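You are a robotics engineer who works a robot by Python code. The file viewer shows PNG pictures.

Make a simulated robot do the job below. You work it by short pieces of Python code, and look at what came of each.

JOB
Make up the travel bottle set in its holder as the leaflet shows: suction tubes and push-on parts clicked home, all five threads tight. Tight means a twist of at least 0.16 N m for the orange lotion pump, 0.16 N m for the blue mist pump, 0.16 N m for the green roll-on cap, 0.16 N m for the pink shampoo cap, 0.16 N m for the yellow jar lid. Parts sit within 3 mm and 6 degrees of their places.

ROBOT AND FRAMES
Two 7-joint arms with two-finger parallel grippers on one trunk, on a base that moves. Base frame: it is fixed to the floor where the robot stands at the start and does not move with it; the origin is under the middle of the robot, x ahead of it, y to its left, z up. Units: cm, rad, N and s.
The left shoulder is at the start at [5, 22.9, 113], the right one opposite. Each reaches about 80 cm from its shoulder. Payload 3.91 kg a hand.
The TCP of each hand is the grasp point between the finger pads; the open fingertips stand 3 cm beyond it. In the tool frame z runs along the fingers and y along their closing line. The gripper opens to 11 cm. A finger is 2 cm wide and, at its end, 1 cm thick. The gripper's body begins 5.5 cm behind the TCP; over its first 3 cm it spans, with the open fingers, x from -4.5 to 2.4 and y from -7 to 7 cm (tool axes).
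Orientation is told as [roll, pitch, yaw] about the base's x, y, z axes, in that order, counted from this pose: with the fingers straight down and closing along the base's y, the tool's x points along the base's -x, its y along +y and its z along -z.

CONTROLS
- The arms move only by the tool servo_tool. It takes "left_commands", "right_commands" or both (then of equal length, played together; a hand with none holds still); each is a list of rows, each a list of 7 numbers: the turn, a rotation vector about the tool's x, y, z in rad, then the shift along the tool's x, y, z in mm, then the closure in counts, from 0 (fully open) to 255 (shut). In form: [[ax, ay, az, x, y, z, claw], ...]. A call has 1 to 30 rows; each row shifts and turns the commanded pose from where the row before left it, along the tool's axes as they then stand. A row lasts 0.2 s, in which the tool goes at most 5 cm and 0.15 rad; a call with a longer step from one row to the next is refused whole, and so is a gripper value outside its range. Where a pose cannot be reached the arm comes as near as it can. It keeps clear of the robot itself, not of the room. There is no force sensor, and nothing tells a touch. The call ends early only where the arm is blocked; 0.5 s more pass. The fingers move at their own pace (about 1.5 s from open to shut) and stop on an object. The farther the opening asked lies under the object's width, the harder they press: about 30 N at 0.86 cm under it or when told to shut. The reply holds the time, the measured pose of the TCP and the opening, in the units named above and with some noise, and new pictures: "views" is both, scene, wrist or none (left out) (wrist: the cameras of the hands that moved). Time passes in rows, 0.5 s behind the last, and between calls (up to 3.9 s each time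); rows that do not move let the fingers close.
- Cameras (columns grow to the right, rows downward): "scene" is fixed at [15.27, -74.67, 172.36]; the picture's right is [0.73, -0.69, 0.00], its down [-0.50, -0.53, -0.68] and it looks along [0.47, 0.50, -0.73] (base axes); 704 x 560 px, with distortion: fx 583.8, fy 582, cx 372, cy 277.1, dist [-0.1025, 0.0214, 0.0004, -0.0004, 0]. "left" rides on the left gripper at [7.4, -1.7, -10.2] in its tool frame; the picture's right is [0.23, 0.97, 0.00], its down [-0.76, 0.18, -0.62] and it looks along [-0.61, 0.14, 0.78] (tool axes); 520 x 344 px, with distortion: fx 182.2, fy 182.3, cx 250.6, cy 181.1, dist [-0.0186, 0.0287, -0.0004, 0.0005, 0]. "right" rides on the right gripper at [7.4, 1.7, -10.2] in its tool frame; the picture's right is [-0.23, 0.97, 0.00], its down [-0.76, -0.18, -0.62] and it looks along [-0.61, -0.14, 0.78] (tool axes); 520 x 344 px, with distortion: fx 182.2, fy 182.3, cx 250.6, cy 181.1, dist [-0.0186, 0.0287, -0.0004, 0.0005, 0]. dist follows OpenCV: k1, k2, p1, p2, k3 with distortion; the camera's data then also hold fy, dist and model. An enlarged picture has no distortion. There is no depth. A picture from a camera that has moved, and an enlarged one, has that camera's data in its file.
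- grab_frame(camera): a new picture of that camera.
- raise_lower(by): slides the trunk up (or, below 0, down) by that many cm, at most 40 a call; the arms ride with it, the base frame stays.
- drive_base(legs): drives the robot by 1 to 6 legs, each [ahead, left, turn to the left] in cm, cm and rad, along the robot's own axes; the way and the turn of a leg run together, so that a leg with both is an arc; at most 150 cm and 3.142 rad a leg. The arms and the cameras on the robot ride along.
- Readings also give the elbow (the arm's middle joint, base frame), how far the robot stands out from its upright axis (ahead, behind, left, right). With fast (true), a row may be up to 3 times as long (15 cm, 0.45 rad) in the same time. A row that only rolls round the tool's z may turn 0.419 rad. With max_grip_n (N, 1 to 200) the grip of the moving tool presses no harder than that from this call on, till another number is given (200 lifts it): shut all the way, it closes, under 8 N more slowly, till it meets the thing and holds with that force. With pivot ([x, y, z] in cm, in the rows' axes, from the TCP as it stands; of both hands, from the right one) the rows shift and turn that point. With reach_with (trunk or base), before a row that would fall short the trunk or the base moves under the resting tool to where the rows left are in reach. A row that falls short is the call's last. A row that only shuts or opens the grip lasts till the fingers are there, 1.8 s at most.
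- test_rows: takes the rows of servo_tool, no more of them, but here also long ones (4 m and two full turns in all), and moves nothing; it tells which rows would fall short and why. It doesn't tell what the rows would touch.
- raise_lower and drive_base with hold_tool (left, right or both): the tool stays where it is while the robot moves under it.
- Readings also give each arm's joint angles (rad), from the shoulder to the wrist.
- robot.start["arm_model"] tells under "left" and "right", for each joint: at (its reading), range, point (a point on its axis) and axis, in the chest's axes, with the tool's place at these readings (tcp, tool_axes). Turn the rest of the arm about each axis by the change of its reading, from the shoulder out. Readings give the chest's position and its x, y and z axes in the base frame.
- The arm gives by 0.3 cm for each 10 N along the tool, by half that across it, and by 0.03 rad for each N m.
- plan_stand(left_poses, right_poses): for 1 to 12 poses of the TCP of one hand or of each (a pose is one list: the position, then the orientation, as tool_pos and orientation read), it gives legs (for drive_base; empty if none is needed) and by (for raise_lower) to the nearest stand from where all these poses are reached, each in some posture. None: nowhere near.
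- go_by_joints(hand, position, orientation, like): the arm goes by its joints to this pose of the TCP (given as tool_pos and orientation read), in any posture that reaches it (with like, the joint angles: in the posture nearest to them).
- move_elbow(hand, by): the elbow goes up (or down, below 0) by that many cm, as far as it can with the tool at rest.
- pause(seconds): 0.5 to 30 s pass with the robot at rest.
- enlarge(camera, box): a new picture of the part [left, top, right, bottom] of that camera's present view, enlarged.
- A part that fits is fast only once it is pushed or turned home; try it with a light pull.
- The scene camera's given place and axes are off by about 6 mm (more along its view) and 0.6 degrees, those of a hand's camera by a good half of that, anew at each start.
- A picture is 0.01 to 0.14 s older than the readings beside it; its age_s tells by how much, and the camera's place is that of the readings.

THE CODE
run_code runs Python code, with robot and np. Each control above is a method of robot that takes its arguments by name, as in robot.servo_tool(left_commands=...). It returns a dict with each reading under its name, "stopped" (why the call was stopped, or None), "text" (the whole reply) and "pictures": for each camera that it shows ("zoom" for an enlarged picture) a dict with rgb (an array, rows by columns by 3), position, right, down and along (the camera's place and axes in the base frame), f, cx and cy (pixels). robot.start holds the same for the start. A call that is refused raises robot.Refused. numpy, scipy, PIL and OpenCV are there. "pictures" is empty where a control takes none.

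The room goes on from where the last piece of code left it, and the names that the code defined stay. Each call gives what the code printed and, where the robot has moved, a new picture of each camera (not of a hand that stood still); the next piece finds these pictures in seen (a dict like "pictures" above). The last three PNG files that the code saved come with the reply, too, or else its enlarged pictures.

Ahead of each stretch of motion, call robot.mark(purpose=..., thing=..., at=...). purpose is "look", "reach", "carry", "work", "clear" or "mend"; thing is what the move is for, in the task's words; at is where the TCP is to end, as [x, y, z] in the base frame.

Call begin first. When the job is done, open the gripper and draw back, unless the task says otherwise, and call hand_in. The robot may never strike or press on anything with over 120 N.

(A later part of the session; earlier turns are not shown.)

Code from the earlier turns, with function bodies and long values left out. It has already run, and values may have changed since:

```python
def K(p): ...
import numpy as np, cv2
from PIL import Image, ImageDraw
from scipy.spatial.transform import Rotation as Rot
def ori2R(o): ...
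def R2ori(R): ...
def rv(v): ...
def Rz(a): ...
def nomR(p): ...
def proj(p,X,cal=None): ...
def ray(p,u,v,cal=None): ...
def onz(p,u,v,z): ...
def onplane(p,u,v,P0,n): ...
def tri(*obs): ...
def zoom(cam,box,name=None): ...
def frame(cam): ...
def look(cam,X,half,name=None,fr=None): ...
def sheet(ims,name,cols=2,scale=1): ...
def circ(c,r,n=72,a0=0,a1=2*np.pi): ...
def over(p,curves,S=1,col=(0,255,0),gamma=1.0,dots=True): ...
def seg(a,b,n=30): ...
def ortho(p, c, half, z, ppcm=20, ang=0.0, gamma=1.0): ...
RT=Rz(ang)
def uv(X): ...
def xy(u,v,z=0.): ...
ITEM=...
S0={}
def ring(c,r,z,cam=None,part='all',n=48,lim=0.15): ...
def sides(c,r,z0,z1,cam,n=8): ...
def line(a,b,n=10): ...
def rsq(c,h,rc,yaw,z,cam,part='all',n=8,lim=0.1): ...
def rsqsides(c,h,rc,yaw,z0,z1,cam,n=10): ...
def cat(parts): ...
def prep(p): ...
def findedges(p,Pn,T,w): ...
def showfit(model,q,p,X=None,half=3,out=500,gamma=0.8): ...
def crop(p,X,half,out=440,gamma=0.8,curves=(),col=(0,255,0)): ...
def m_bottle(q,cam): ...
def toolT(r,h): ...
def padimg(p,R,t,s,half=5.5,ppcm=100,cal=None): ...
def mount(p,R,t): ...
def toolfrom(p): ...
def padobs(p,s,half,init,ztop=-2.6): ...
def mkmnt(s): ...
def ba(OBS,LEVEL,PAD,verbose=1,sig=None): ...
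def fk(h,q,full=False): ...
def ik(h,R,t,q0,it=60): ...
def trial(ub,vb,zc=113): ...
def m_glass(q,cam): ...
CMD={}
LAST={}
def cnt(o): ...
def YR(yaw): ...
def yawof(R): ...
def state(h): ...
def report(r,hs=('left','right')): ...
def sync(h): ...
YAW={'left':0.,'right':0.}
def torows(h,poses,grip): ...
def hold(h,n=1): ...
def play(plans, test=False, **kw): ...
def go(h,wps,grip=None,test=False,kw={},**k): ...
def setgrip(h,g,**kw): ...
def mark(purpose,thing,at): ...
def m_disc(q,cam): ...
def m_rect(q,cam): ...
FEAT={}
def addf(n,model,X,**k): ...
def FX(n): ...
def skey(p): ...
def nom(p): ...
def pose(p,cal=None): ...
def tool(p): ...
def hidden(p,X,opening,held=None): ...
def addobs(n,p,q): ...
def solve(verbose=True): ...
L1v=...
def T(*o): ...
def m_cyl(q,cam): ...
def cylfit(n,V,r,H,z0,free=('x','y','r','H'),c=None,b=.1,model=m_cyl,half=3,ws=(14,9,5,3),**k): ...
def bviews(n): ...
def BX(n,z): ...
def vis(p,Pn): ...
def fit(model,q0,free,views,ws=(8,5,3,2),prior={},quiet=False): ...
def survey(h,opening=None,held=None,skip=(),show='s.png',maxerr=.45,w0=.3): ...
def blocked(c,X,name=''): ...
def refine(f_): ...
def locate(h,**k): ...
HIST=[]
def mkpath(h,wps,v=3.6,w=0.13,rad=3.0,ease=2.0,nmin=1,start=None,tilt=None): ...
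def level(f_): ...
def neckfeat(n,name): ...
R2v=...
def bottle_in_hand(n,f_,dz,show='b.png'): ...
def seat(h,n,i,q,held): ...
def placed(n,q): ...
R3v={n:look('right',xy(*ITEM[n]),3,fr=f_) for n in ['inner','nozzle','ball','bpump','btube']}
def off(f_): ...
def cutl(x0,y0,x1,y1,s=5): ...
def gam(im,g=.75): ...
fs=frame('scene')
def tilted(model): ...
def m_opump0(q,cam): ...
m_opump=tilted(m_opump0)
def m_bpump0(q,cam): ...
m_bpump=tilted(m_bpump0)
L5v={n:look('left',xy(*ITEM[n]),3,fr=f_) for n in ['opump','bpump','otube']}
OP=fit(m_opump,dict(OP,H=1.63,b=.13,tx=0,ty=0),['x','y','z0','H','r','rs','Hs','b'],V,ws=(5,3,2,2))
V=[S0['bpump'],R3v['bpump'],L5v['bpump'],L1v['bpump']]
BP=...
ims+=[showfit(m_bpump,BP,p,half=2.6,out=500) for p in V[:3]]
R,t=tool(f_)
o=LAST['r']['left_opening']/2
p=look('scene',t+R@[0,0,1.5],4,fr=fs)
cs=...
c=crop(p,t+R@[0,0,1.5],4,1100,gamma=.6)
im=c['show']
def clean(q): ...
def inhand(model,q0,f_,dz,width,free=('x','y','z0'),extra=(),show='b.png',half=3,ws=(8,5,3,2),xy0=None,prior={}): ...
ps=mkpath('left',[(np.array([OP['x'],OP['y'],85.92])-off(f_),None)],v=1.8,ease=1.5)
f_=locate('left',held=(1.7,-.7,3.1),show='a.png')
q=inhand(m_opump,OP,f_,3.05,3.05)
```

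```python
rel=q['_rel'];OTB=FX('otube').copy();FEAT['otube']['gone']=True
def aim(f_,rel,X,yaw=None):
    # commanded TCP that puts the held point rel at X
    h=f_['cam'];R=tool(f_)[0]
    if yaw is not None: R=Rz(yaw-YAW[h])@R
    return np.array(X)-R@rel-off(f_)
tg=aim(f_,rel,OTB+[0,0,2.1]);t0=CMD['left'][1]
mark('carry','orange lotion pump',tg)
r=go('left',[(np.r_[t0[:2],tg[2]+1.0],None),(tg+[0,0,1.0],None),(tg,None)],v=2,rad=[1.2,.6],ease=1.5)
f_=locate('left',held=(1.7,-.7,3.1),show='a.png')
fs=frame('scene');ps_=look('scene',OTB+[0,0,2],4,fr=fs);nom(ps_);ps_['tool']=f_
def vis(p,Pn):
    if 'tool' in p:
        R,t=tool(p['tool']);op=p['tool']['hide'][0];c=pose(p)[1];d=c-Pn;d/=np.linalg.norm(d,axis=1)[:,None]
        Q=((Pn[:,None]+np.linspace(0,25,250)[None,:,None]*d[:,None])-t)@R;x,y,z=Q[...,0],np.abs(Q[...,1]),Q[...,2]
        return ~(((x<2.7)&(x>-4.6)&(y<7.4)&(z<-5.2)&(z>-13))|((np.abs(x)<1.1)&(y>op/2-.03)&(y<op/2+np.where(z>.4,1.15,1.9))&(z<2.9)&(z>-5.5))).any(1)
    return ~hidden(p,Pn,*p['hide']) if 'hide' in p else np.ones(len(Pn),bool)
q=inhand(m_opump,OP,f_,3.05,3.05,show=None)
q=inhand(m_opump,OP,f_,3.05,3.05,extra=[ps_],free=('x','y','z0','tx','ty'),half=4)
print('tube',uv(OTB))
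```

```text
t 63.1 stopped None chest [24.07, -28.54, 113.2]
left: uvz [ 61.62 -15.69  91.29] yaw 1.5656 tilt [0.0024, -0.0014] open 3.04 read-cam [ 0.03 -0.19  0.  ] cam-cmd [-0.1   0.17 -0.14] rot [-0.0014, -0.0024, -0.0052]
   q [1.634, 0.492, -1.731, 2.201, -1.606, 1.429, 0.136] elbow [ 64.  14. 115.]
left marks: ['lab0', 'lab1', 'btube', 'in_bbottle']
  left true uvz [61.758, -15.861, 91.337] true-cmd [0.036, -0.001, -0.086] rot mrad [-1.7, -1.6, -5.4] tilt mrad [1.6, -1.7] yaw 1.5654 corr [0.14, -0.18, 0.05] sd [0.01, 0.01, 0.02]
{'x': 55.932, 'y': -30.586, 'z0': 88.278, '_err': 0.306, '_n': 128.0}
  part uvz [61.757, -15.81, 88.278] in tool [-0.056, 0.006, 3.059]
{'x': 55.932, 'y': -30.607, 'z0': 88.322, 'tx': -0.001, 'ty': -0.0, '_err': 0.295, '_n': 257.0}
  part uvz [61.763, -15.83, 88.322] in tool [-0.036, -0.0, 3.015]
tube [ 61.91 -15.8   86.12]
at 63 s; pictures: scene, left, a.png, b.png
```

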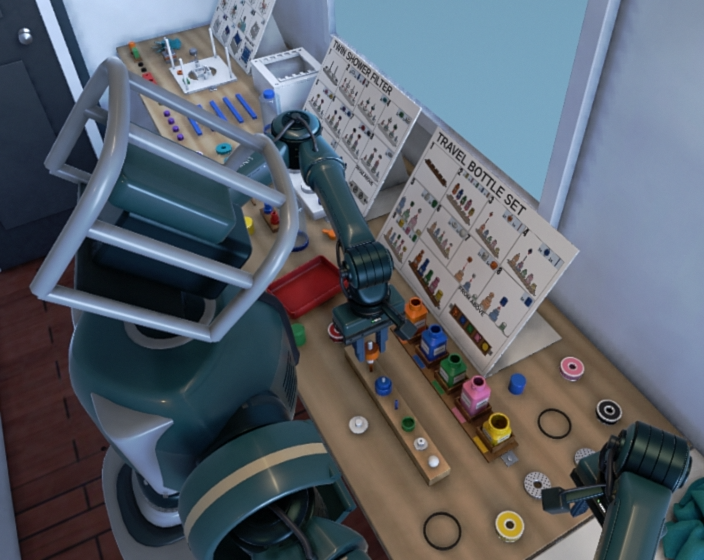

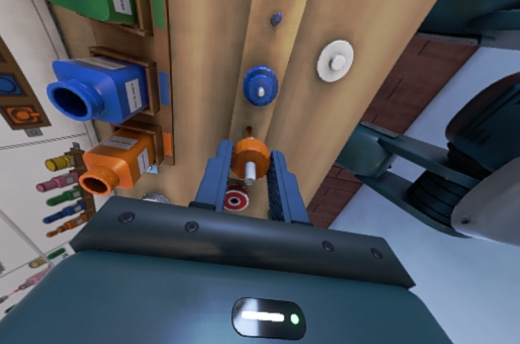

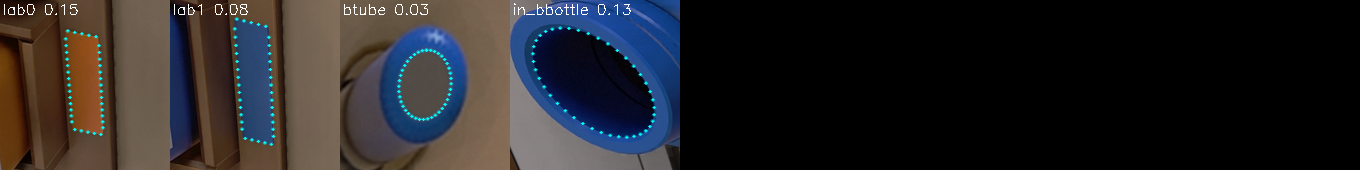

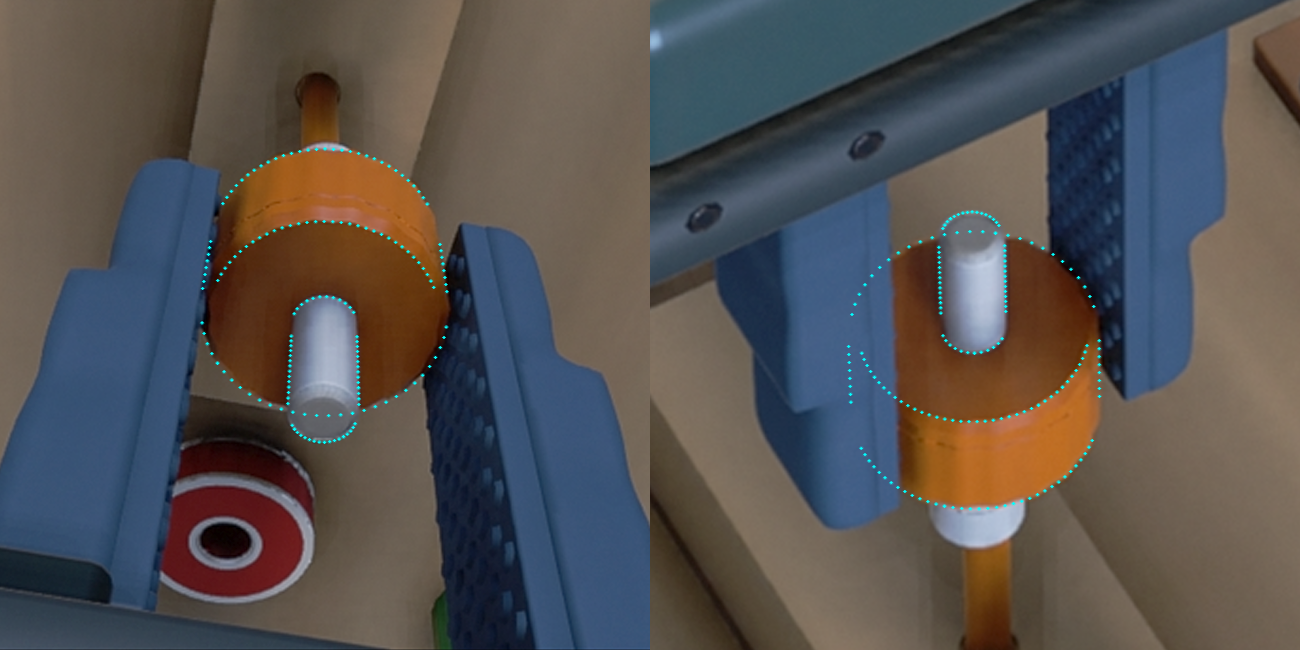

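```python
def m_body(q,cam):
    c=(q['x'],q['y']);return [ring(c,q['r'],q['z0']-q['L'],cam,'near',lim=.25,n=60),sides(c,q['r'],q['z0']-q['L']+.1,q['z0']-q['L']+.3,cam,n=5)]
qb=fit(m_body,dict(x=q['x'],y=q['y'],z0=q['z0'],r=.6,L=1.75),['r','L'],[ps_],ws=(6,4,2))
im=showfit(m_body,qb,ps_,half=1.6,out=500);sheet([im],'c.png',1)
LB=qb['L']
e=OTB+[0,0,LB+.15]-q['_X'];print(uv(e))
r=go('left',[(CMD['left'][1]+e,None)],v=.5,ease=1)
f_=locate('left',held=(1.7,-.7,3.1),show=None)
def sceneview(f_,X,half=4):
    p=look('scene',X,half);nom(p);p['tool']=f_;return p
ps_=sceneview(f_,OTB+[0,0,2])
q=inhand(m_opump,OP,f_,3.05,3.05,extra=[ps_],half=4)
print('tube',uv(OTB))
```

```text
{'r': 0.771, 'L': 1.133, '_err': 0.352, '_n': 24.0}
[ 0.15  0.03 -0.92]
t 63.9 stopped None chest [24.04, -28.54, 113.21]
left: uvz [ 61.82 -15.8   90.58] yaw 1.5659 tilt [0.0038, -0.0027] open 3.04 read-cam [ 0.04 -0.07  0.08] cam-cmd [-0.05  0.03  0.08] rot [-0.0027, -0.0038, -0.0049]
   q [1.62, 0.49, -1.745, 2.19, -1.627, 1.421, 0.127] elbow [ 64.  14. 114.]
left marks: ['lab0', 'lab1', 'btube', 'in_bbottle']
  left true uvz [61.984, -15.861, 90.605] true-cmd [0.117, -0.032, 0.101] rot mrad [-2.4, -3.2, -5.7] tilt mrad [3.2, -2.4] yaw 1.5650 corr [0.16, -0.07, 0.02] sd [0.01, 0.01, 0.01]
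{'x': 56.153, 'y': -30.616, 'z0': 87.492, '_err': 0.247, '_n': 259.0}
  part uvz [61.979, -15.783, 87.492] in tool [-0.086, 0.015, 3.113]
tube [ 61.91 -15.8   86.12]
at 64 s; pictures: scene, left, c.png, b.png
```

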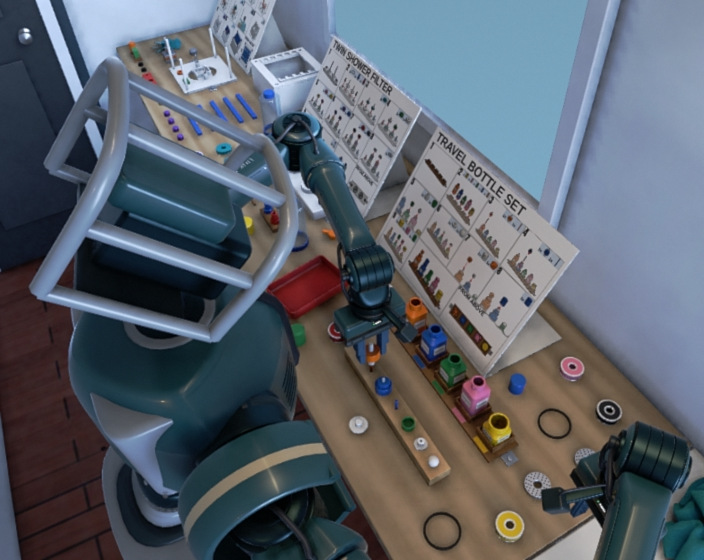

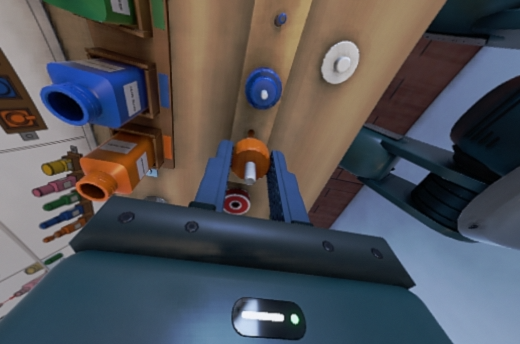

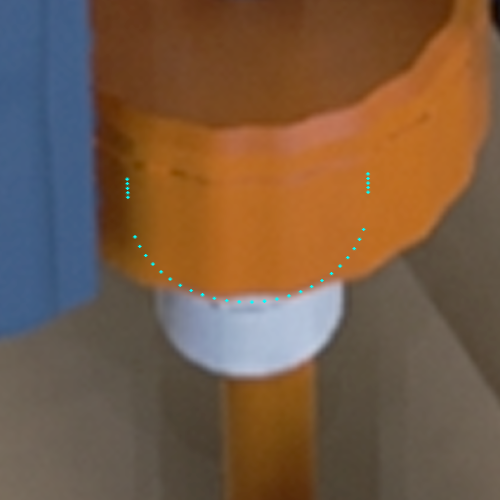

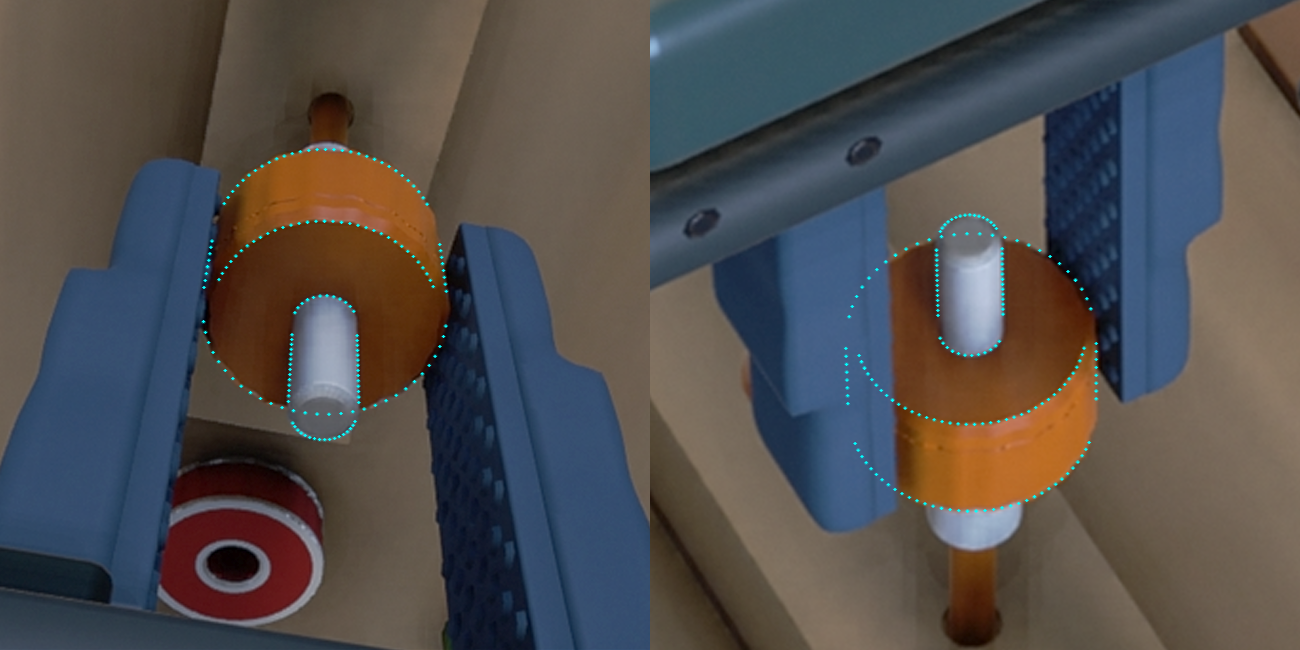

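```python
qb=fit(m_body,dict(x=q['x'],y=q['y'],z0=q['z0'],r=.58,L=2.1),['r','L'],[ps_],ws=(4,3,2))
def m_tube(q,cam): return [sides((q['x'],q['y']),q['r'],q['za'],q['zb'],cam,n=12)]
qt=fit(m_tube,dict(x=OTB[0],y=OTB[1],r=.29,za=83.1,zb=84.0),['x','y','r'],[ps_,q['_p']],ws=(4,3,2));print(uv([qt['x'],qt['y'],0]))
sheet([showfit(m_body,qb,ps_,half=2,out=600),showfit(m_body,qb,q['_p'],half=2,out=600),showfit(m_tube,qt,ps_,half=2,out=600),showfit(m_tube,qt,q['_p'],half=2,out=600)],'c.png',2)
print('socket bottom',q['z0']-qb['L'])
for h,r_,c_,k,p in HIST[-8:]:
    R,t=tool(p);Rf,tf=fk(h,r_[h+'_joint angles']);Rc=np.array(r_['chest axes']).T;tf=Rc@tf+r_['chest position']
    print(uv(t-c_[1]),'read',uv(np.array(r_[h+'_tool_pos'])-t),'fk',uv(tf-t),r_['chest position'])
```

```text
{'r': 0.605, 'L': 2.211, '_err': 0.089, '_n': 32.0}
{'x': 56.124, 'y': -30.594, 'r': 0.292, '_err': 0.119, '_n': 48.0}
[ 61.94 -15.77   0.  ]
socket bottom 85.28085794931785
[ 0.21  0.04 -0.1 ] read [ 0.02 -0.14  0.16] fk [-0.15  0.07  0.13] [24.03, -28.63, 112.87]
[ 0.09  0.06 -0.02] read [0.07 0.08 0.07] fk [-0.08 -0.01 -0.06] [24.01, -28.73, 112.91]
[ 0.06 -0.12 -0.1 ] read [-0.09 -0.09  0.06] fk [-0.08  0.   -0.01] [24.01, -28.73, 112.87]
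[ 0.04 -0.1   0.05] read [-0.04 -0.    0.12] fk [-0.12 -0.02  0.04] [23.99, -28.72, 112.88]
[ 0.17  0.04 -0.14] read [-0.1  -0.01  0.03] fk [-0.09  0.01 -0.02] [24.06, -28.69, 112.66]
[ 0.18  0.02 -0.16] read [-0.   -0.04  0.05] fk [-0.08 -0.03  0.02] [24.06, -28.69, 112.66]
[ 0.04 -0.   -0.09] read [-0.11 -0.01 -0.05] fk [-0.14  0.11  0.14] [24.07, -28.54, 113.2]
[ 0.12 -0.03  0.1 ] read [-0.12 -0.01  0.06] fk [-0.13  0.13  0.13] [24.04, -28.54, 113.21]
at 64 s; pictures: c.png
```

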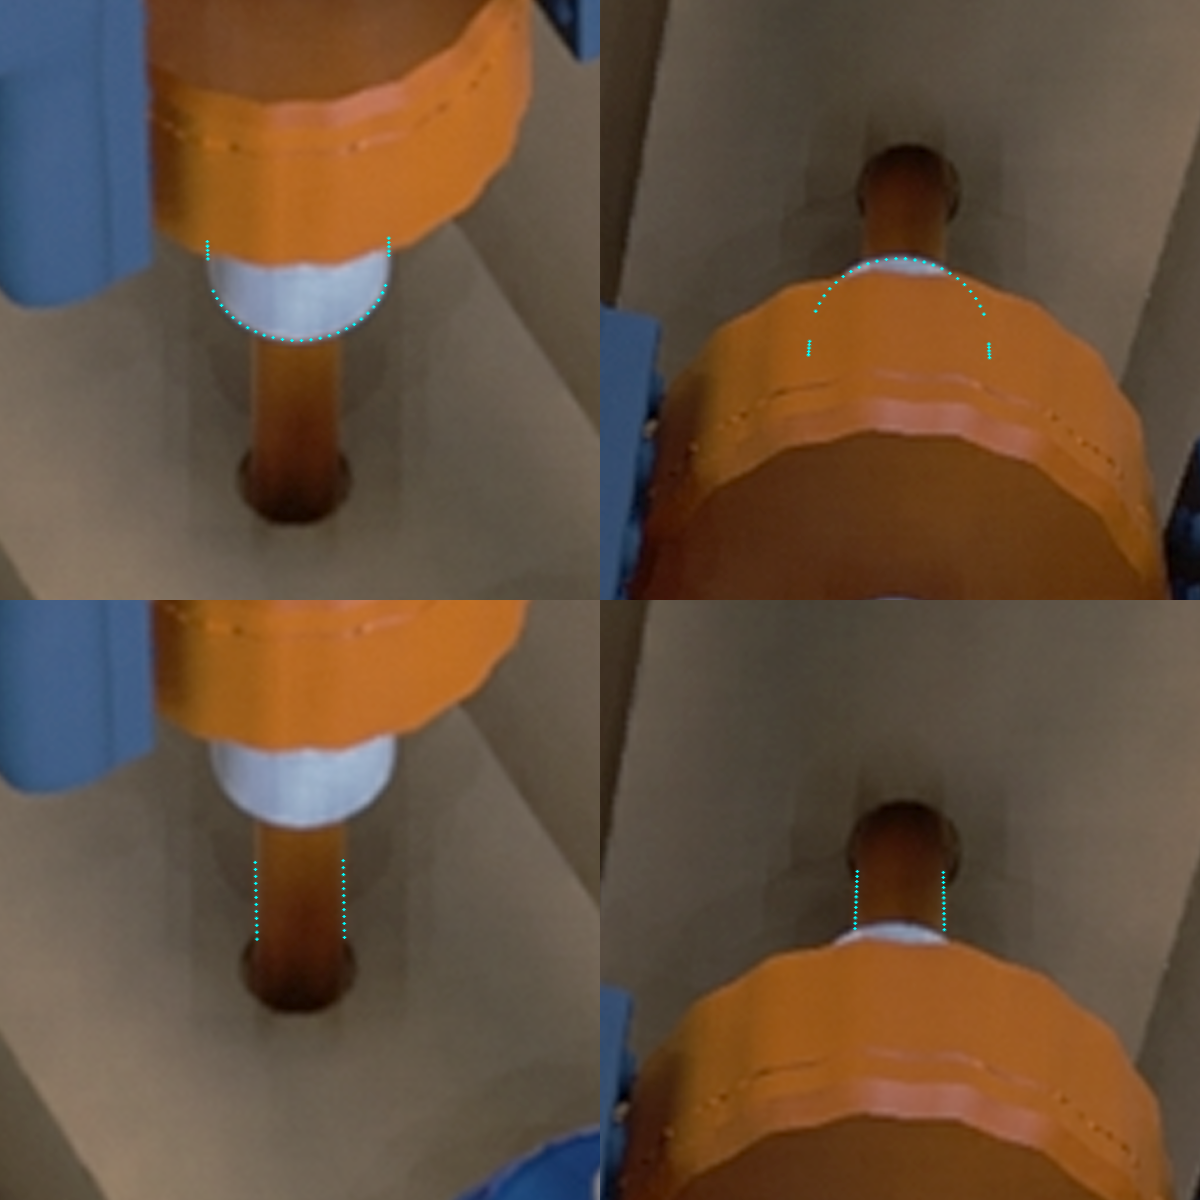

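```python
LB=2.21
mark('work','orange suction tube into the lotion pump',CMD['left'][1]-[0,0,.45])
r=go('left',[(CMD['left'][1]+xy(-.04,0,-.45),None)],v=.25,ease=1)
f_=locate('left',held=(1.7,-.7,3.1),show=None)
ps_=sceneview(f_,OTB+[0,0,2])
q=inhand(m_opump,OP,f_,3.05,3.05,extra=[ps_],half=4)
```

```text
t 64.7 stopped None chest [23.95, -28.68, 113.18]
left: uvz [ 61.77 -15.85  90.62] yaw 1.5655 tilt [0.006, -0.0045] open 3.04 read-cam [ 0.03 -0.05  0.03] cam-cmd [-0.05 -0.02  0.56] rot [-0.0045, -0.006, -0.0053]
   q [1.618, 0.49, -1.745, 2.192, -1.634, 1.419, 0.133] elbow [ 64.  14. 114.]
left marks: ['lab0', 'lab1', 'btube', 'in_bbottle']
  left true uvz [61.919, -15.918, 90.593] true-cmd [0.092, -0.089, 0.539] rot mrad [-4.1, -5.7, -6.1] tilt mrad [5.7, -4.2] yaw 1.5646 corr [0.15, -0.07, -0.02] sd [0.01, 0.01, 0.01]
{'x': 56.079, 'y': -30.693, 'z0': 87.523, '_err': 0.346, '_n': 260.0}
  part uvz [61.926, -15.876, 87.523] in tool [-0.054, 0.011, 3.07]
at 65 s; pictures: scene, b.png
```

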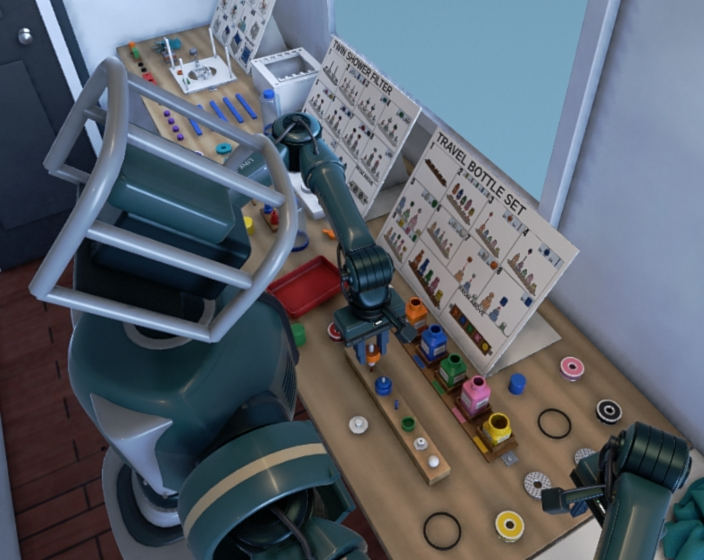

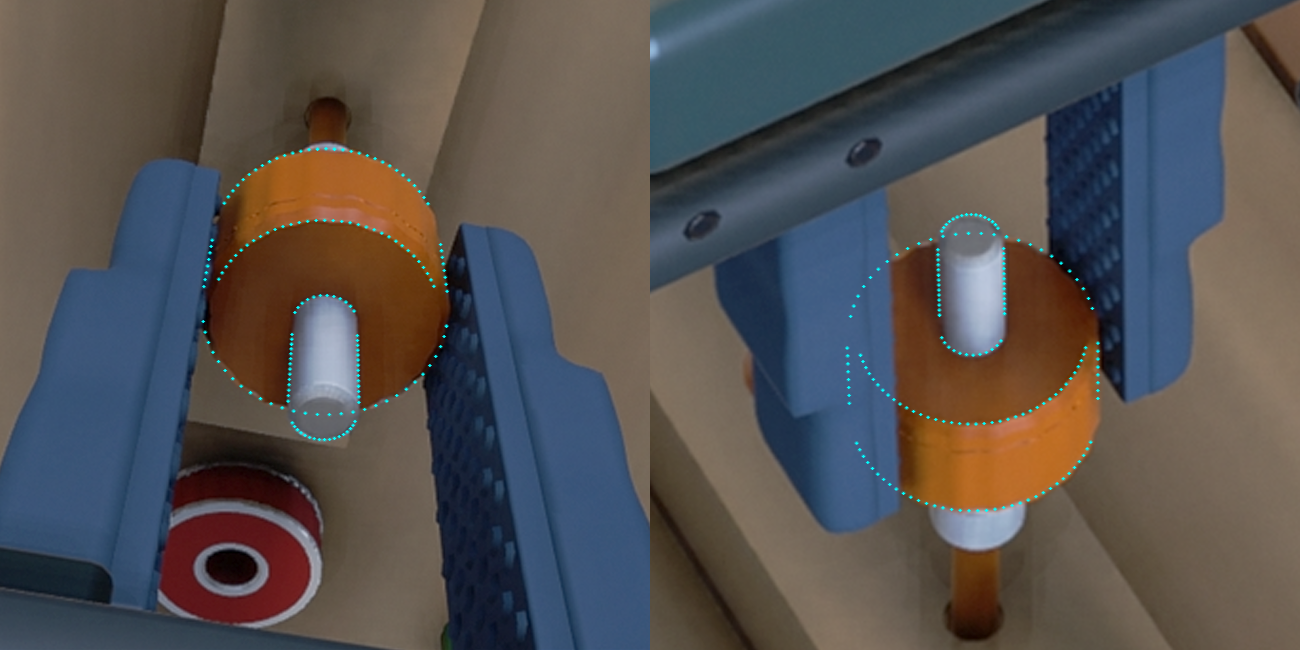

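```python
mark('carry','orange lotion pump with its tube',FX('in_obottle')+[0,0,2.3])
r=go('left',[(CMD['left'][1]+[0,0,2.6],None)],v=1.2,ease=1)
f_=locate('left',held=(1.7,-.7,3.1),show=None)
ps_=sceneview(f_,OTB+[0,0,2],5)
q=inhand(m_opump,OP,f_,3.05,3.05,extra=[ps_],half=5.5)
```

```text
t 65.8 stopped None chest [24.11, -28.64, 112.92]
left: uvz [ 61.94 -15.86  92.56] yaw 1.5659 tilt [0.0029, -0.0005] open 3.04 read-cam [-0.13  0.09 -0.04] cam-cmd [ 0.11 -0.04 -0.09] rot [-0.0005, -0.0029, -0.0049]
   q [1.651, 0.496, -1.705, 2.199, -1.573, 1.45, 0.126] elbow [ 63.  14. 115.]
left marks: ['lab0', 'lab1', 'btube', 'in_bbottle']
  left true uvz [61.918, -15.877, 92.549] true-cmd [0.091, -0.048, -0.105] rot mrad [-1.9, -2.2, -5.8] tilt mrad [2.2, -1.9] yaw 1.5650 corr [-0.02, -0.01, -0.01] sd [0.01, 0.01, 0.02]
{'x': 56.086, 'y': -30.63, 'z0': 89.458, '_err': 0.26, '_n': 260.0}
  part uvz [61.918, -15.814, 89.458] in tool [-0.069, 0.007, 3.091]
at 66 s; pictures: scene, left, b.png
```

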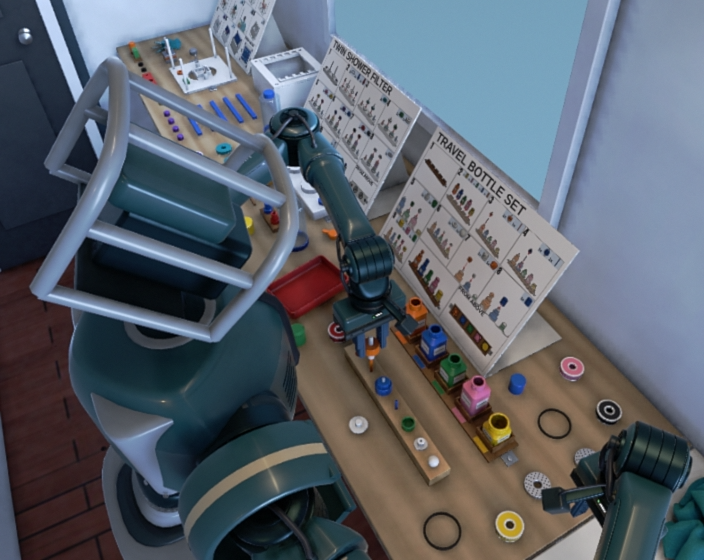

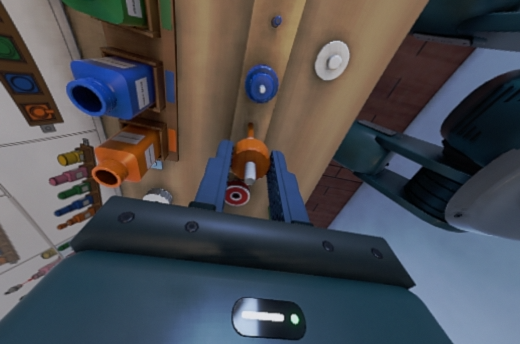

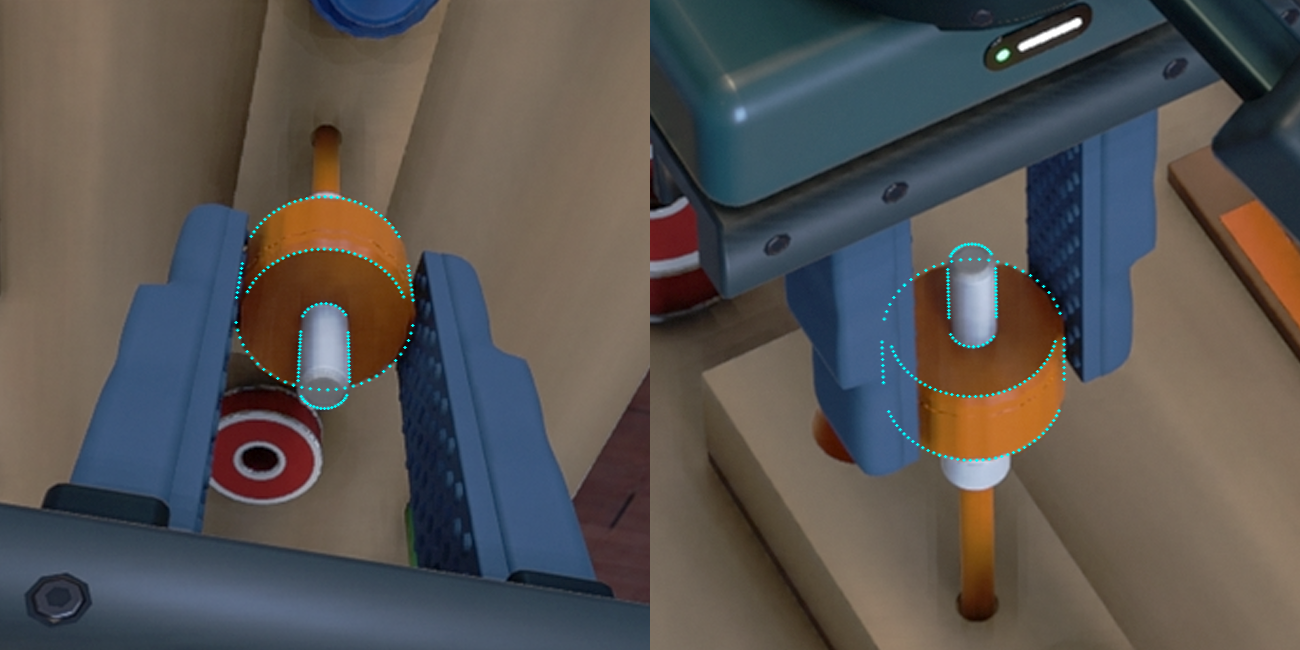

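```python
rel=np.array([-.055,.005,3.06]);NK=FX('in_obottle').copy()
Y0=4.75;t0=CMD['left'][1];tg=aim(f_,rel,NK*[1,1,0]+[0,0,98.0],Y0)
wps=[(t0+[0,0,2.2],None),(np.r_[t0[:2]*.6+tg[:2]*.4,tg[2]+.3],3.0),(tg,Y0)]
go('left',wps,rad=[1,4],w=.145,ease=1.5,test=True)
r=go('left',wps,rad=[1,4],w=.145,ease=1.5)
f_=locate('left',held=(1.7,-.7,3.1),show='a.png')
ps_=sceneview(f_,NK+[0,0,4],6)
q=inhand(m_opump,OP,f_,3.05,3.05,half=5,show=None)
def m_tip(q,cam):
    c=(q['x'],q['y']);return [sides(c,.29,q['z0']+.2,q['z0']+2.5,cam,n=14),ring(c,.27,q['z0']+.02,cam,'near',lim=.2,n=40)]
ph=look('left',q['_X']-[0,0,6],3,fr=f_);ph['hide']=(3.05,(1.6,-.7,3.1));nom(ph)
qt=dict(x=q['x'],y=q['y'],z0=q['z0']-7.1)
sheet([showfit(m_tip,qt,ph,half=3,out=650),showfit(m_tip,qt,ps_,half=5,out=650)],'b.png',2)
```

```text
24 rows: every row is in reach
t 71.0 stopped None chest [23.91, -28.74, 112.75]
left: uvz [ 74.33 -10.49 101.14] yaw -1.5380 tilt [0.0019, -0.0031] open 3.04 read-cam [-0.03 -0.01  0.01] cam-cmd [ 0.02 -0.06 -0.03] rot [-0.0031, -0.0019, -0.0048]
   q [1.944, 0.581, -1.803, 1.796, -1.274, 1.482, 2.773] elbow [ 61.  16. 122.]
left marks: ['redsp', 'lab0', 'btube', 'in_obottle']
  left true uvz [74.402, -10.358, 101.196] true-cmd [0.095, 0.07, 0.031] rot mrad [-3.1, -1.6, -5.7] tilt mrad [1.6, -3.1] yaw -1.5389 corr [0.07, 0.13, 0.06] sd [0.03, 0.03, 0.02]
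{'x': 69.515, 'y': -28.499, 'z0': 98.123, '_err': 0.279, '_n': 129.0}
  part uvz [74.402, -10.429, 98.123] in tool [-0.061, -0.006, 3.072]
at 71 s; pictures: scene, left, a.png, b.png
```

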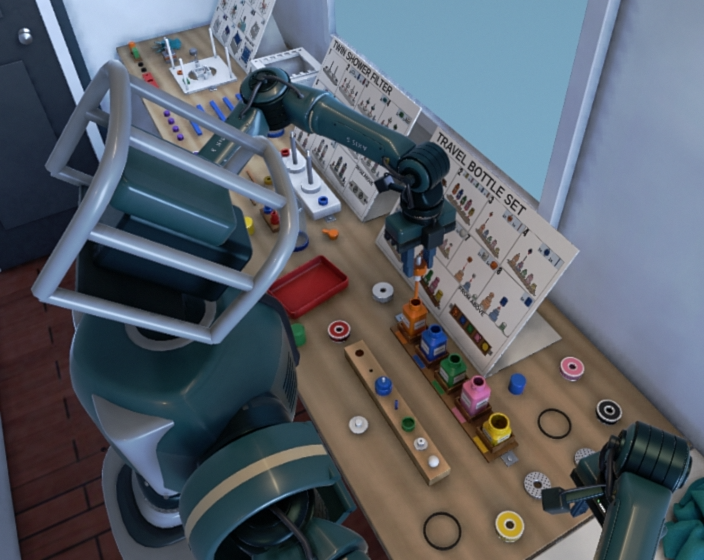

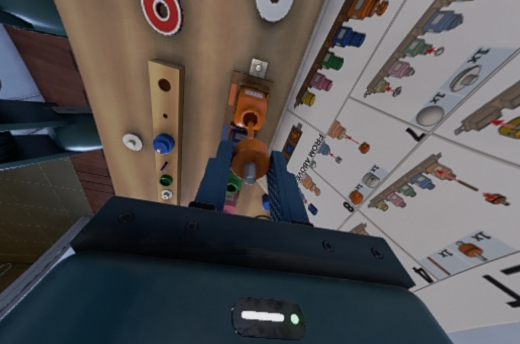

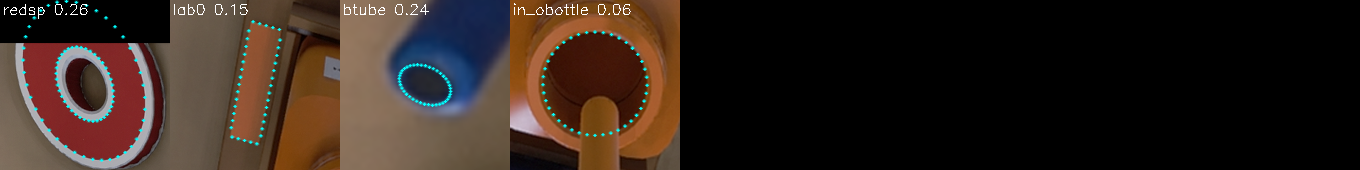

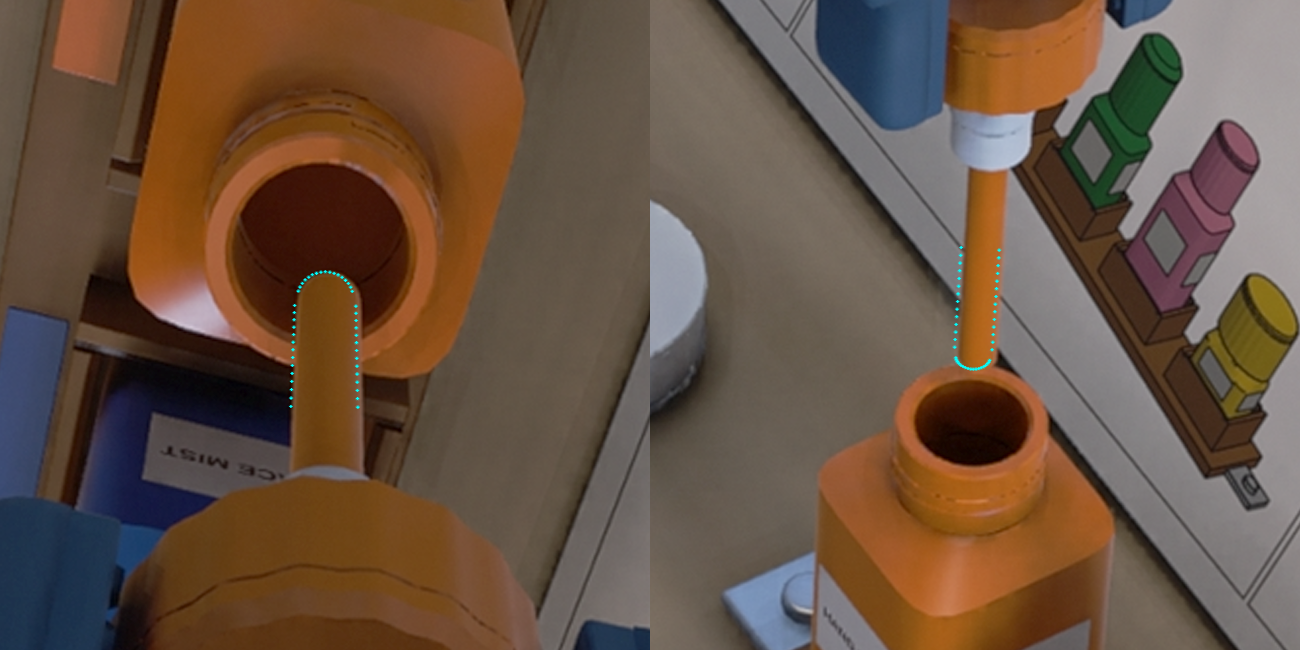

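```python
FEAT['in_obottle']['gone']=True
e=NK+[0,0,.35]-q['_X'];t0=CMD['left'][1]
r=go('left',[(t0+[e[0],e[1],-1],None),(t0+e,None)],v=1.8,rad=.5,ease=1.5)
f_=locate('left',held=(1.7,-.7,3.1),show='a.png')
ps_=sceneview(f_,NK,4)
q=inhand(m_opump,OP,f_,3.05,3.05,half=4,extra=[ps_]);print('neck',uv(NK))
```

```text
t 72.6 stopped None chest [24.09, -28.64, 112.97]
left: uvz [ 74.54 -10.41  92.77] yaw -1.5410 tilt [0.0024, -0.0015] open 3.04 read-cam [-0.21 -0.13  0.11] cam-cmd [ 0.24  0.12 -0.17] rot [-0.0015, -0.0024, -0.0078]
   q [1.81, 0.565, -1.904, 1.82, -1.421, 1.326, 2.806] elbow [ 62.  16. 119.]
left marks: ['lab0']
  left true uvz [74.459, -10.5, 92.794] true-cmd [0.157, 0.026, -0.146] rot mrad [-1.8, -2.2, -7.7] tilt mrad [2.2, -1.8] yaw -1.5409 corr [-0.09, -0.09, 0.03] sd [0.02, 0.03, 0.09]
{'x': 69.542, 'y': -28.621, 'z0': 89.763, '_err': 0.354, '_n': 200.0}
  part uvz [74.459, -10.541, 89.763] in tool [-0.035, -0.008, 3.031]
neck [ 74.4  -10.53  89.55]
at 73 s; pictures: scene, left, a.png, b.png
```

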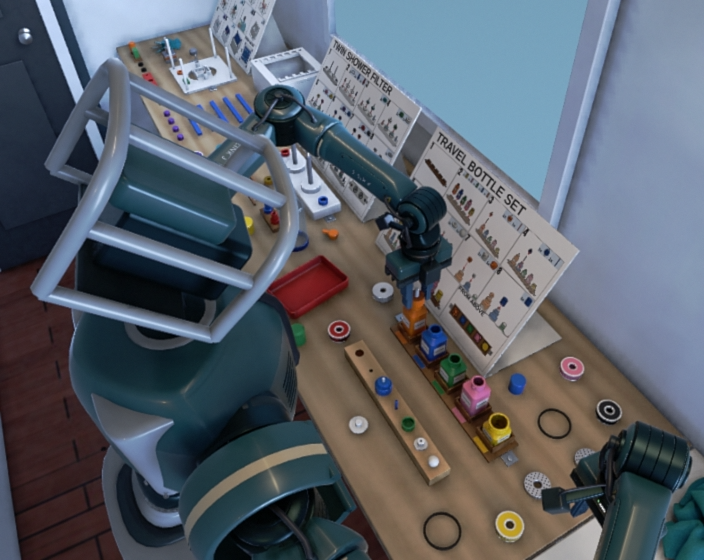

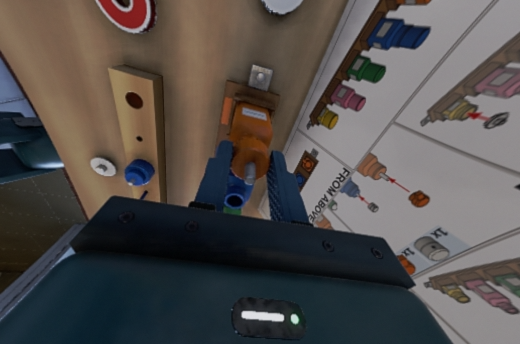

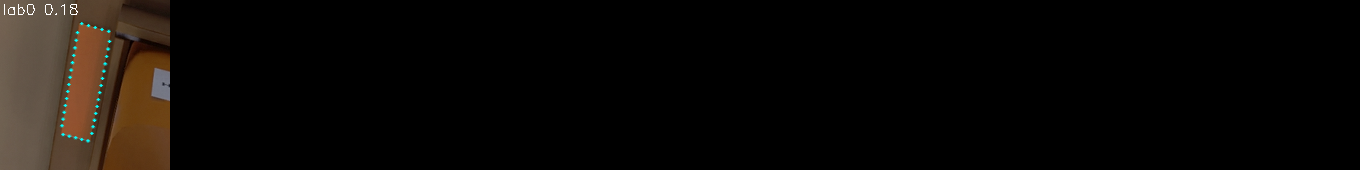

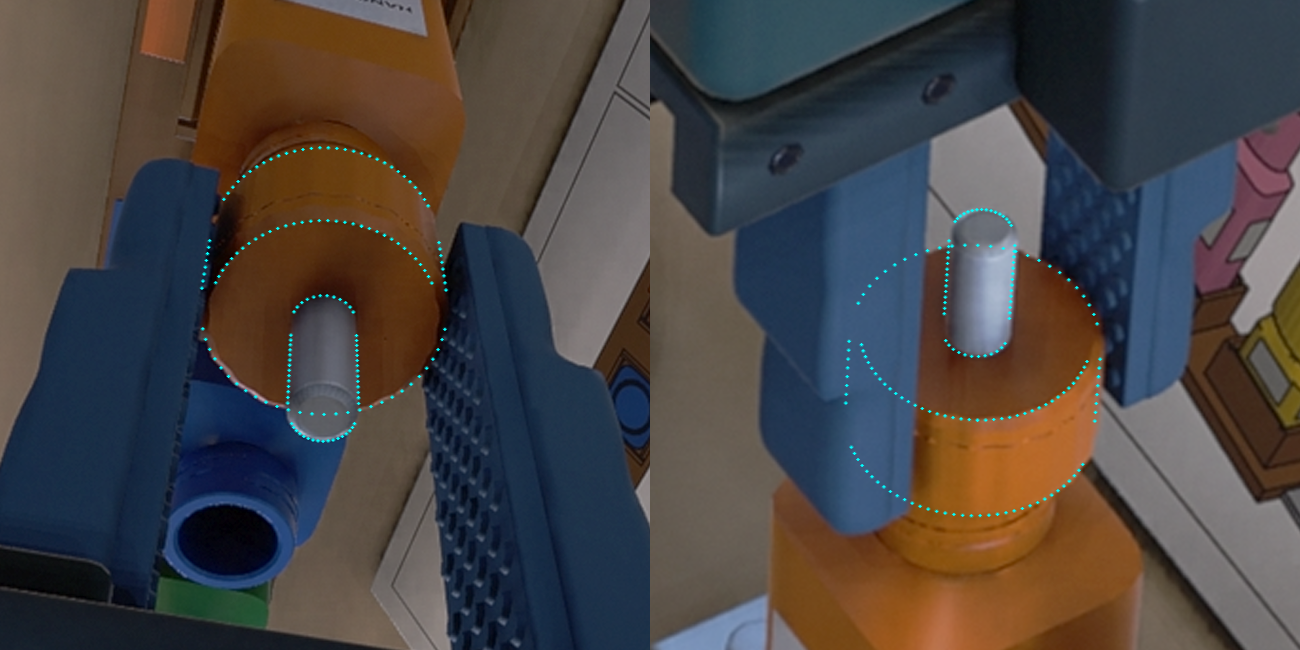

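```python
def fkpose(h,r):
    Rf,tf=fk(h,r[h+'_joint angles']);Rc=np.array(r['chest axes']).T;U,_,Vt=np.linalg.svd(Rc);Rc=U@Vt
    return Rc@Rf,Rc@tf+r['chest position']
def report(r,hs=('left','right')):
    LAST['r']=r
    for h in hs:
        R,t=fkpose(h,r);Rr_,tr_=toolT(r,h);d=lambda R:(1000*RT.T@Rot.from_matrix(R@CMD[h][0].T).as_rotvec()).round(0).tolist()
        print(f"t {r['time']} {r['stopped'] or ''} {h}: cmd {uv(CMD[h][1]).round(2).tolist()} yaw {YAW[h]:.3f} | fk-cmd {uv(t-CMD[h][1]).round(2).tolist()} mrad {d(R)} | read-cmd {uv(tr_-CMD[h][1]).round(2).tolist()} mrad {d(Rr_)} | open {r[h+'_opening']} q7 {r[h+'_joint angles'][6]} chest z {r['chest position'][2]}")
report(LAST['r'],['left'])
e=NK+xy(.03,-.02,-1.0)-q['_X']
r=go('left',[(CMD['left'][1]+e,None)],v=.4,ease=1)
f_=locate('left',held=(1.7,-.7,3.1),show=None)
ps_=sceneview(f_,NK,4)
q=inhand(m_opump,OP,f_,3.05,3.05,half=4,extra=[ps_]);print('neck',uv(NK))
```

```text
t 72.6  left: cmd [74.3, -10.53, 92.94] yaw 4.750 | fk-cmd [0.08, 0.01, -0.11] mrad [-1.0, -1.0, -7.0] | read-cmd [0.03, -0.01, -0.06] mrad [-2.0, 1.0, -6.0] | open 3.04 q7 2.806 chest z 112.97
t 73.8  left: cmd [74.27, -10.53, 91.73] yaw 4.750 | fk-cmd [0.09, 0.02, 0.3] mrad [-1.0, -4.0, -6.0] | read-cmd [0.07, -0.07, 0.3] mrad [0.0, -1.0, -6.0] | open 3.04 q7 2.812 chest z 112.98
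left marks: ['lab0']
  left true uvz [74.439, -10.495, 91.97] true-cmd [0.168, 0.035, 0.245] rot mrad [-2.9, -1.6, -8.7] tilt mrad [1.6, -2.9] yaw -1.5419 corr [0.15, 0.05, -0.01] sd [0.02, 0.03, 0.09]
{'x': 69.522, 'y': -28.609, 'z0': 88.947, '_err': 0.237, '_n': 202.0}
  part uvz [74.437, -10.534, 88.947] in tool [-0.03, -0.007, 3.023]
neck [ 74.4  -10.53  89.55]
at 74 s; pictures: scene, left, b.png
```

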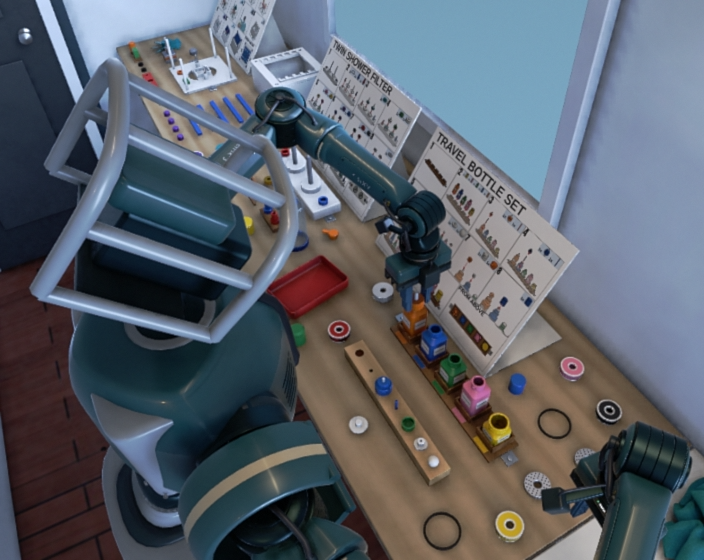

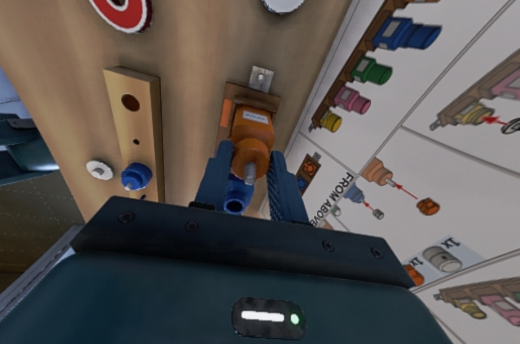

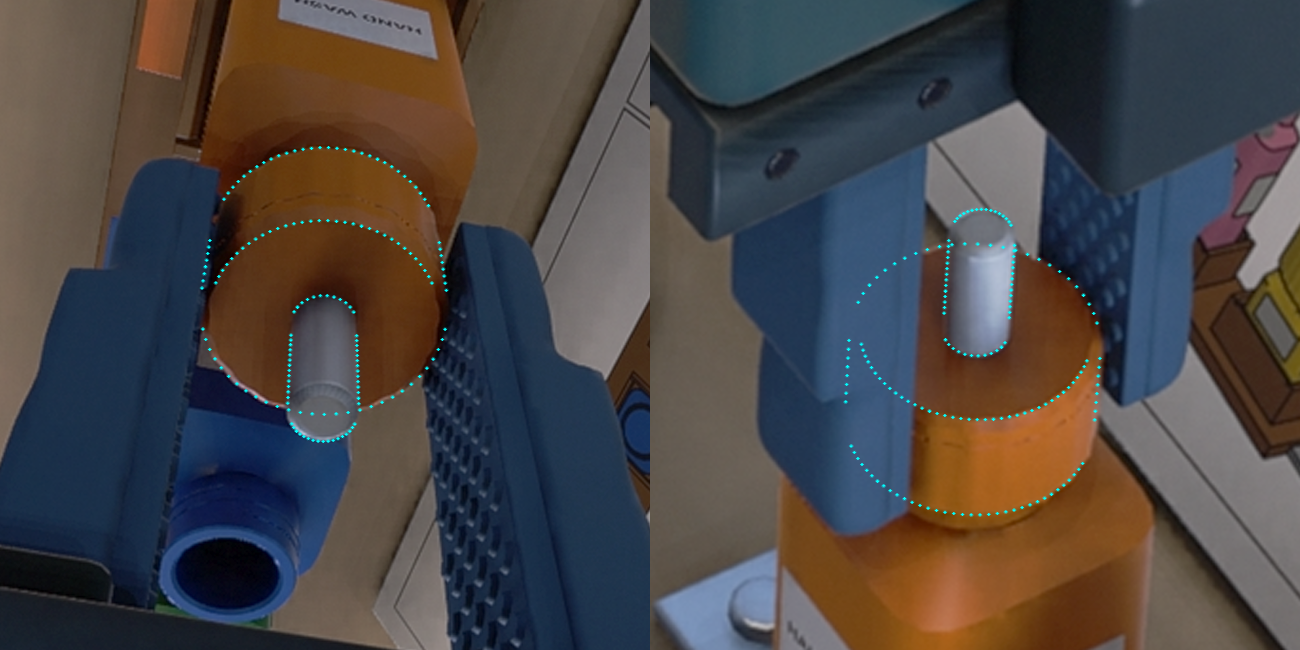

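```python
def turnposes(h,dyaw,dz=0.,step=.3,ecc=(0,0),start=None):
    R_,t_,y0=start or (*CMD[h],YAW[h]);n=max(1,int(np.ceil(abs(dyaw)/step)));e=np.array([ecc[0],ecc[1],0.]);c=t_+R_@e;out=[]
    for k in range(1,n+1):
        R=R_@Rz(-dyaw*k/n);out.append((R,c-R@e+[0,0,dz*k/n],y0+dyaw*k/n))
    return out
mark('work','orange lotion pump thread',CMD['left'][1]-[0,0,.4])
r=play({'left':(turnposes('left',-np.pi,-.05,ecc=(-.045,0)),None)})
f_=locate('left',held=(1.7,-.7,3.1),show=None)
ps_=sceneview(f_,NK,4)
q=inhand(m_opump,OP,f_,3.05,3.05,half=4,extra=[ps_]);print('neck',uv(NK))
```

```text
t 76.4  left: cmd [74.27, -10.62, 91.68] yaw 1.608 | fk-cmd [0.07, -0.03, 0.14] mrad [-1.0, -5.0, 3.0] | read-cmd [0.15, -0.02, 0.21] mrad [-4.0, -6.0, 1.0] | open 3.04 q7 -0.309 chest z 112.95
left marks: ['redsp']
  left true uvz [74.374, -10.654, 91.843] true-cmd [0.1, -0.034, 0.167] rot mrad [0.1, -7.7, 1.6] tilt mrad [7.7, 0.1] yaw 1.6100 corr [-0.04, -0.01, 0.02] sd [0.04, 0.06, 0.07]
{'x': 69.451, 'y': -28.76, 'z0': 88.914, '_err': 0.515, '_n': 249.0}
  part uvz [74.406, -10.698, 88.914] in tool [0.044, -0.007, 2.929]
neck [ 74.4  -10.53  89.55]
at 76 s; pictures: scene, left, b.png
```

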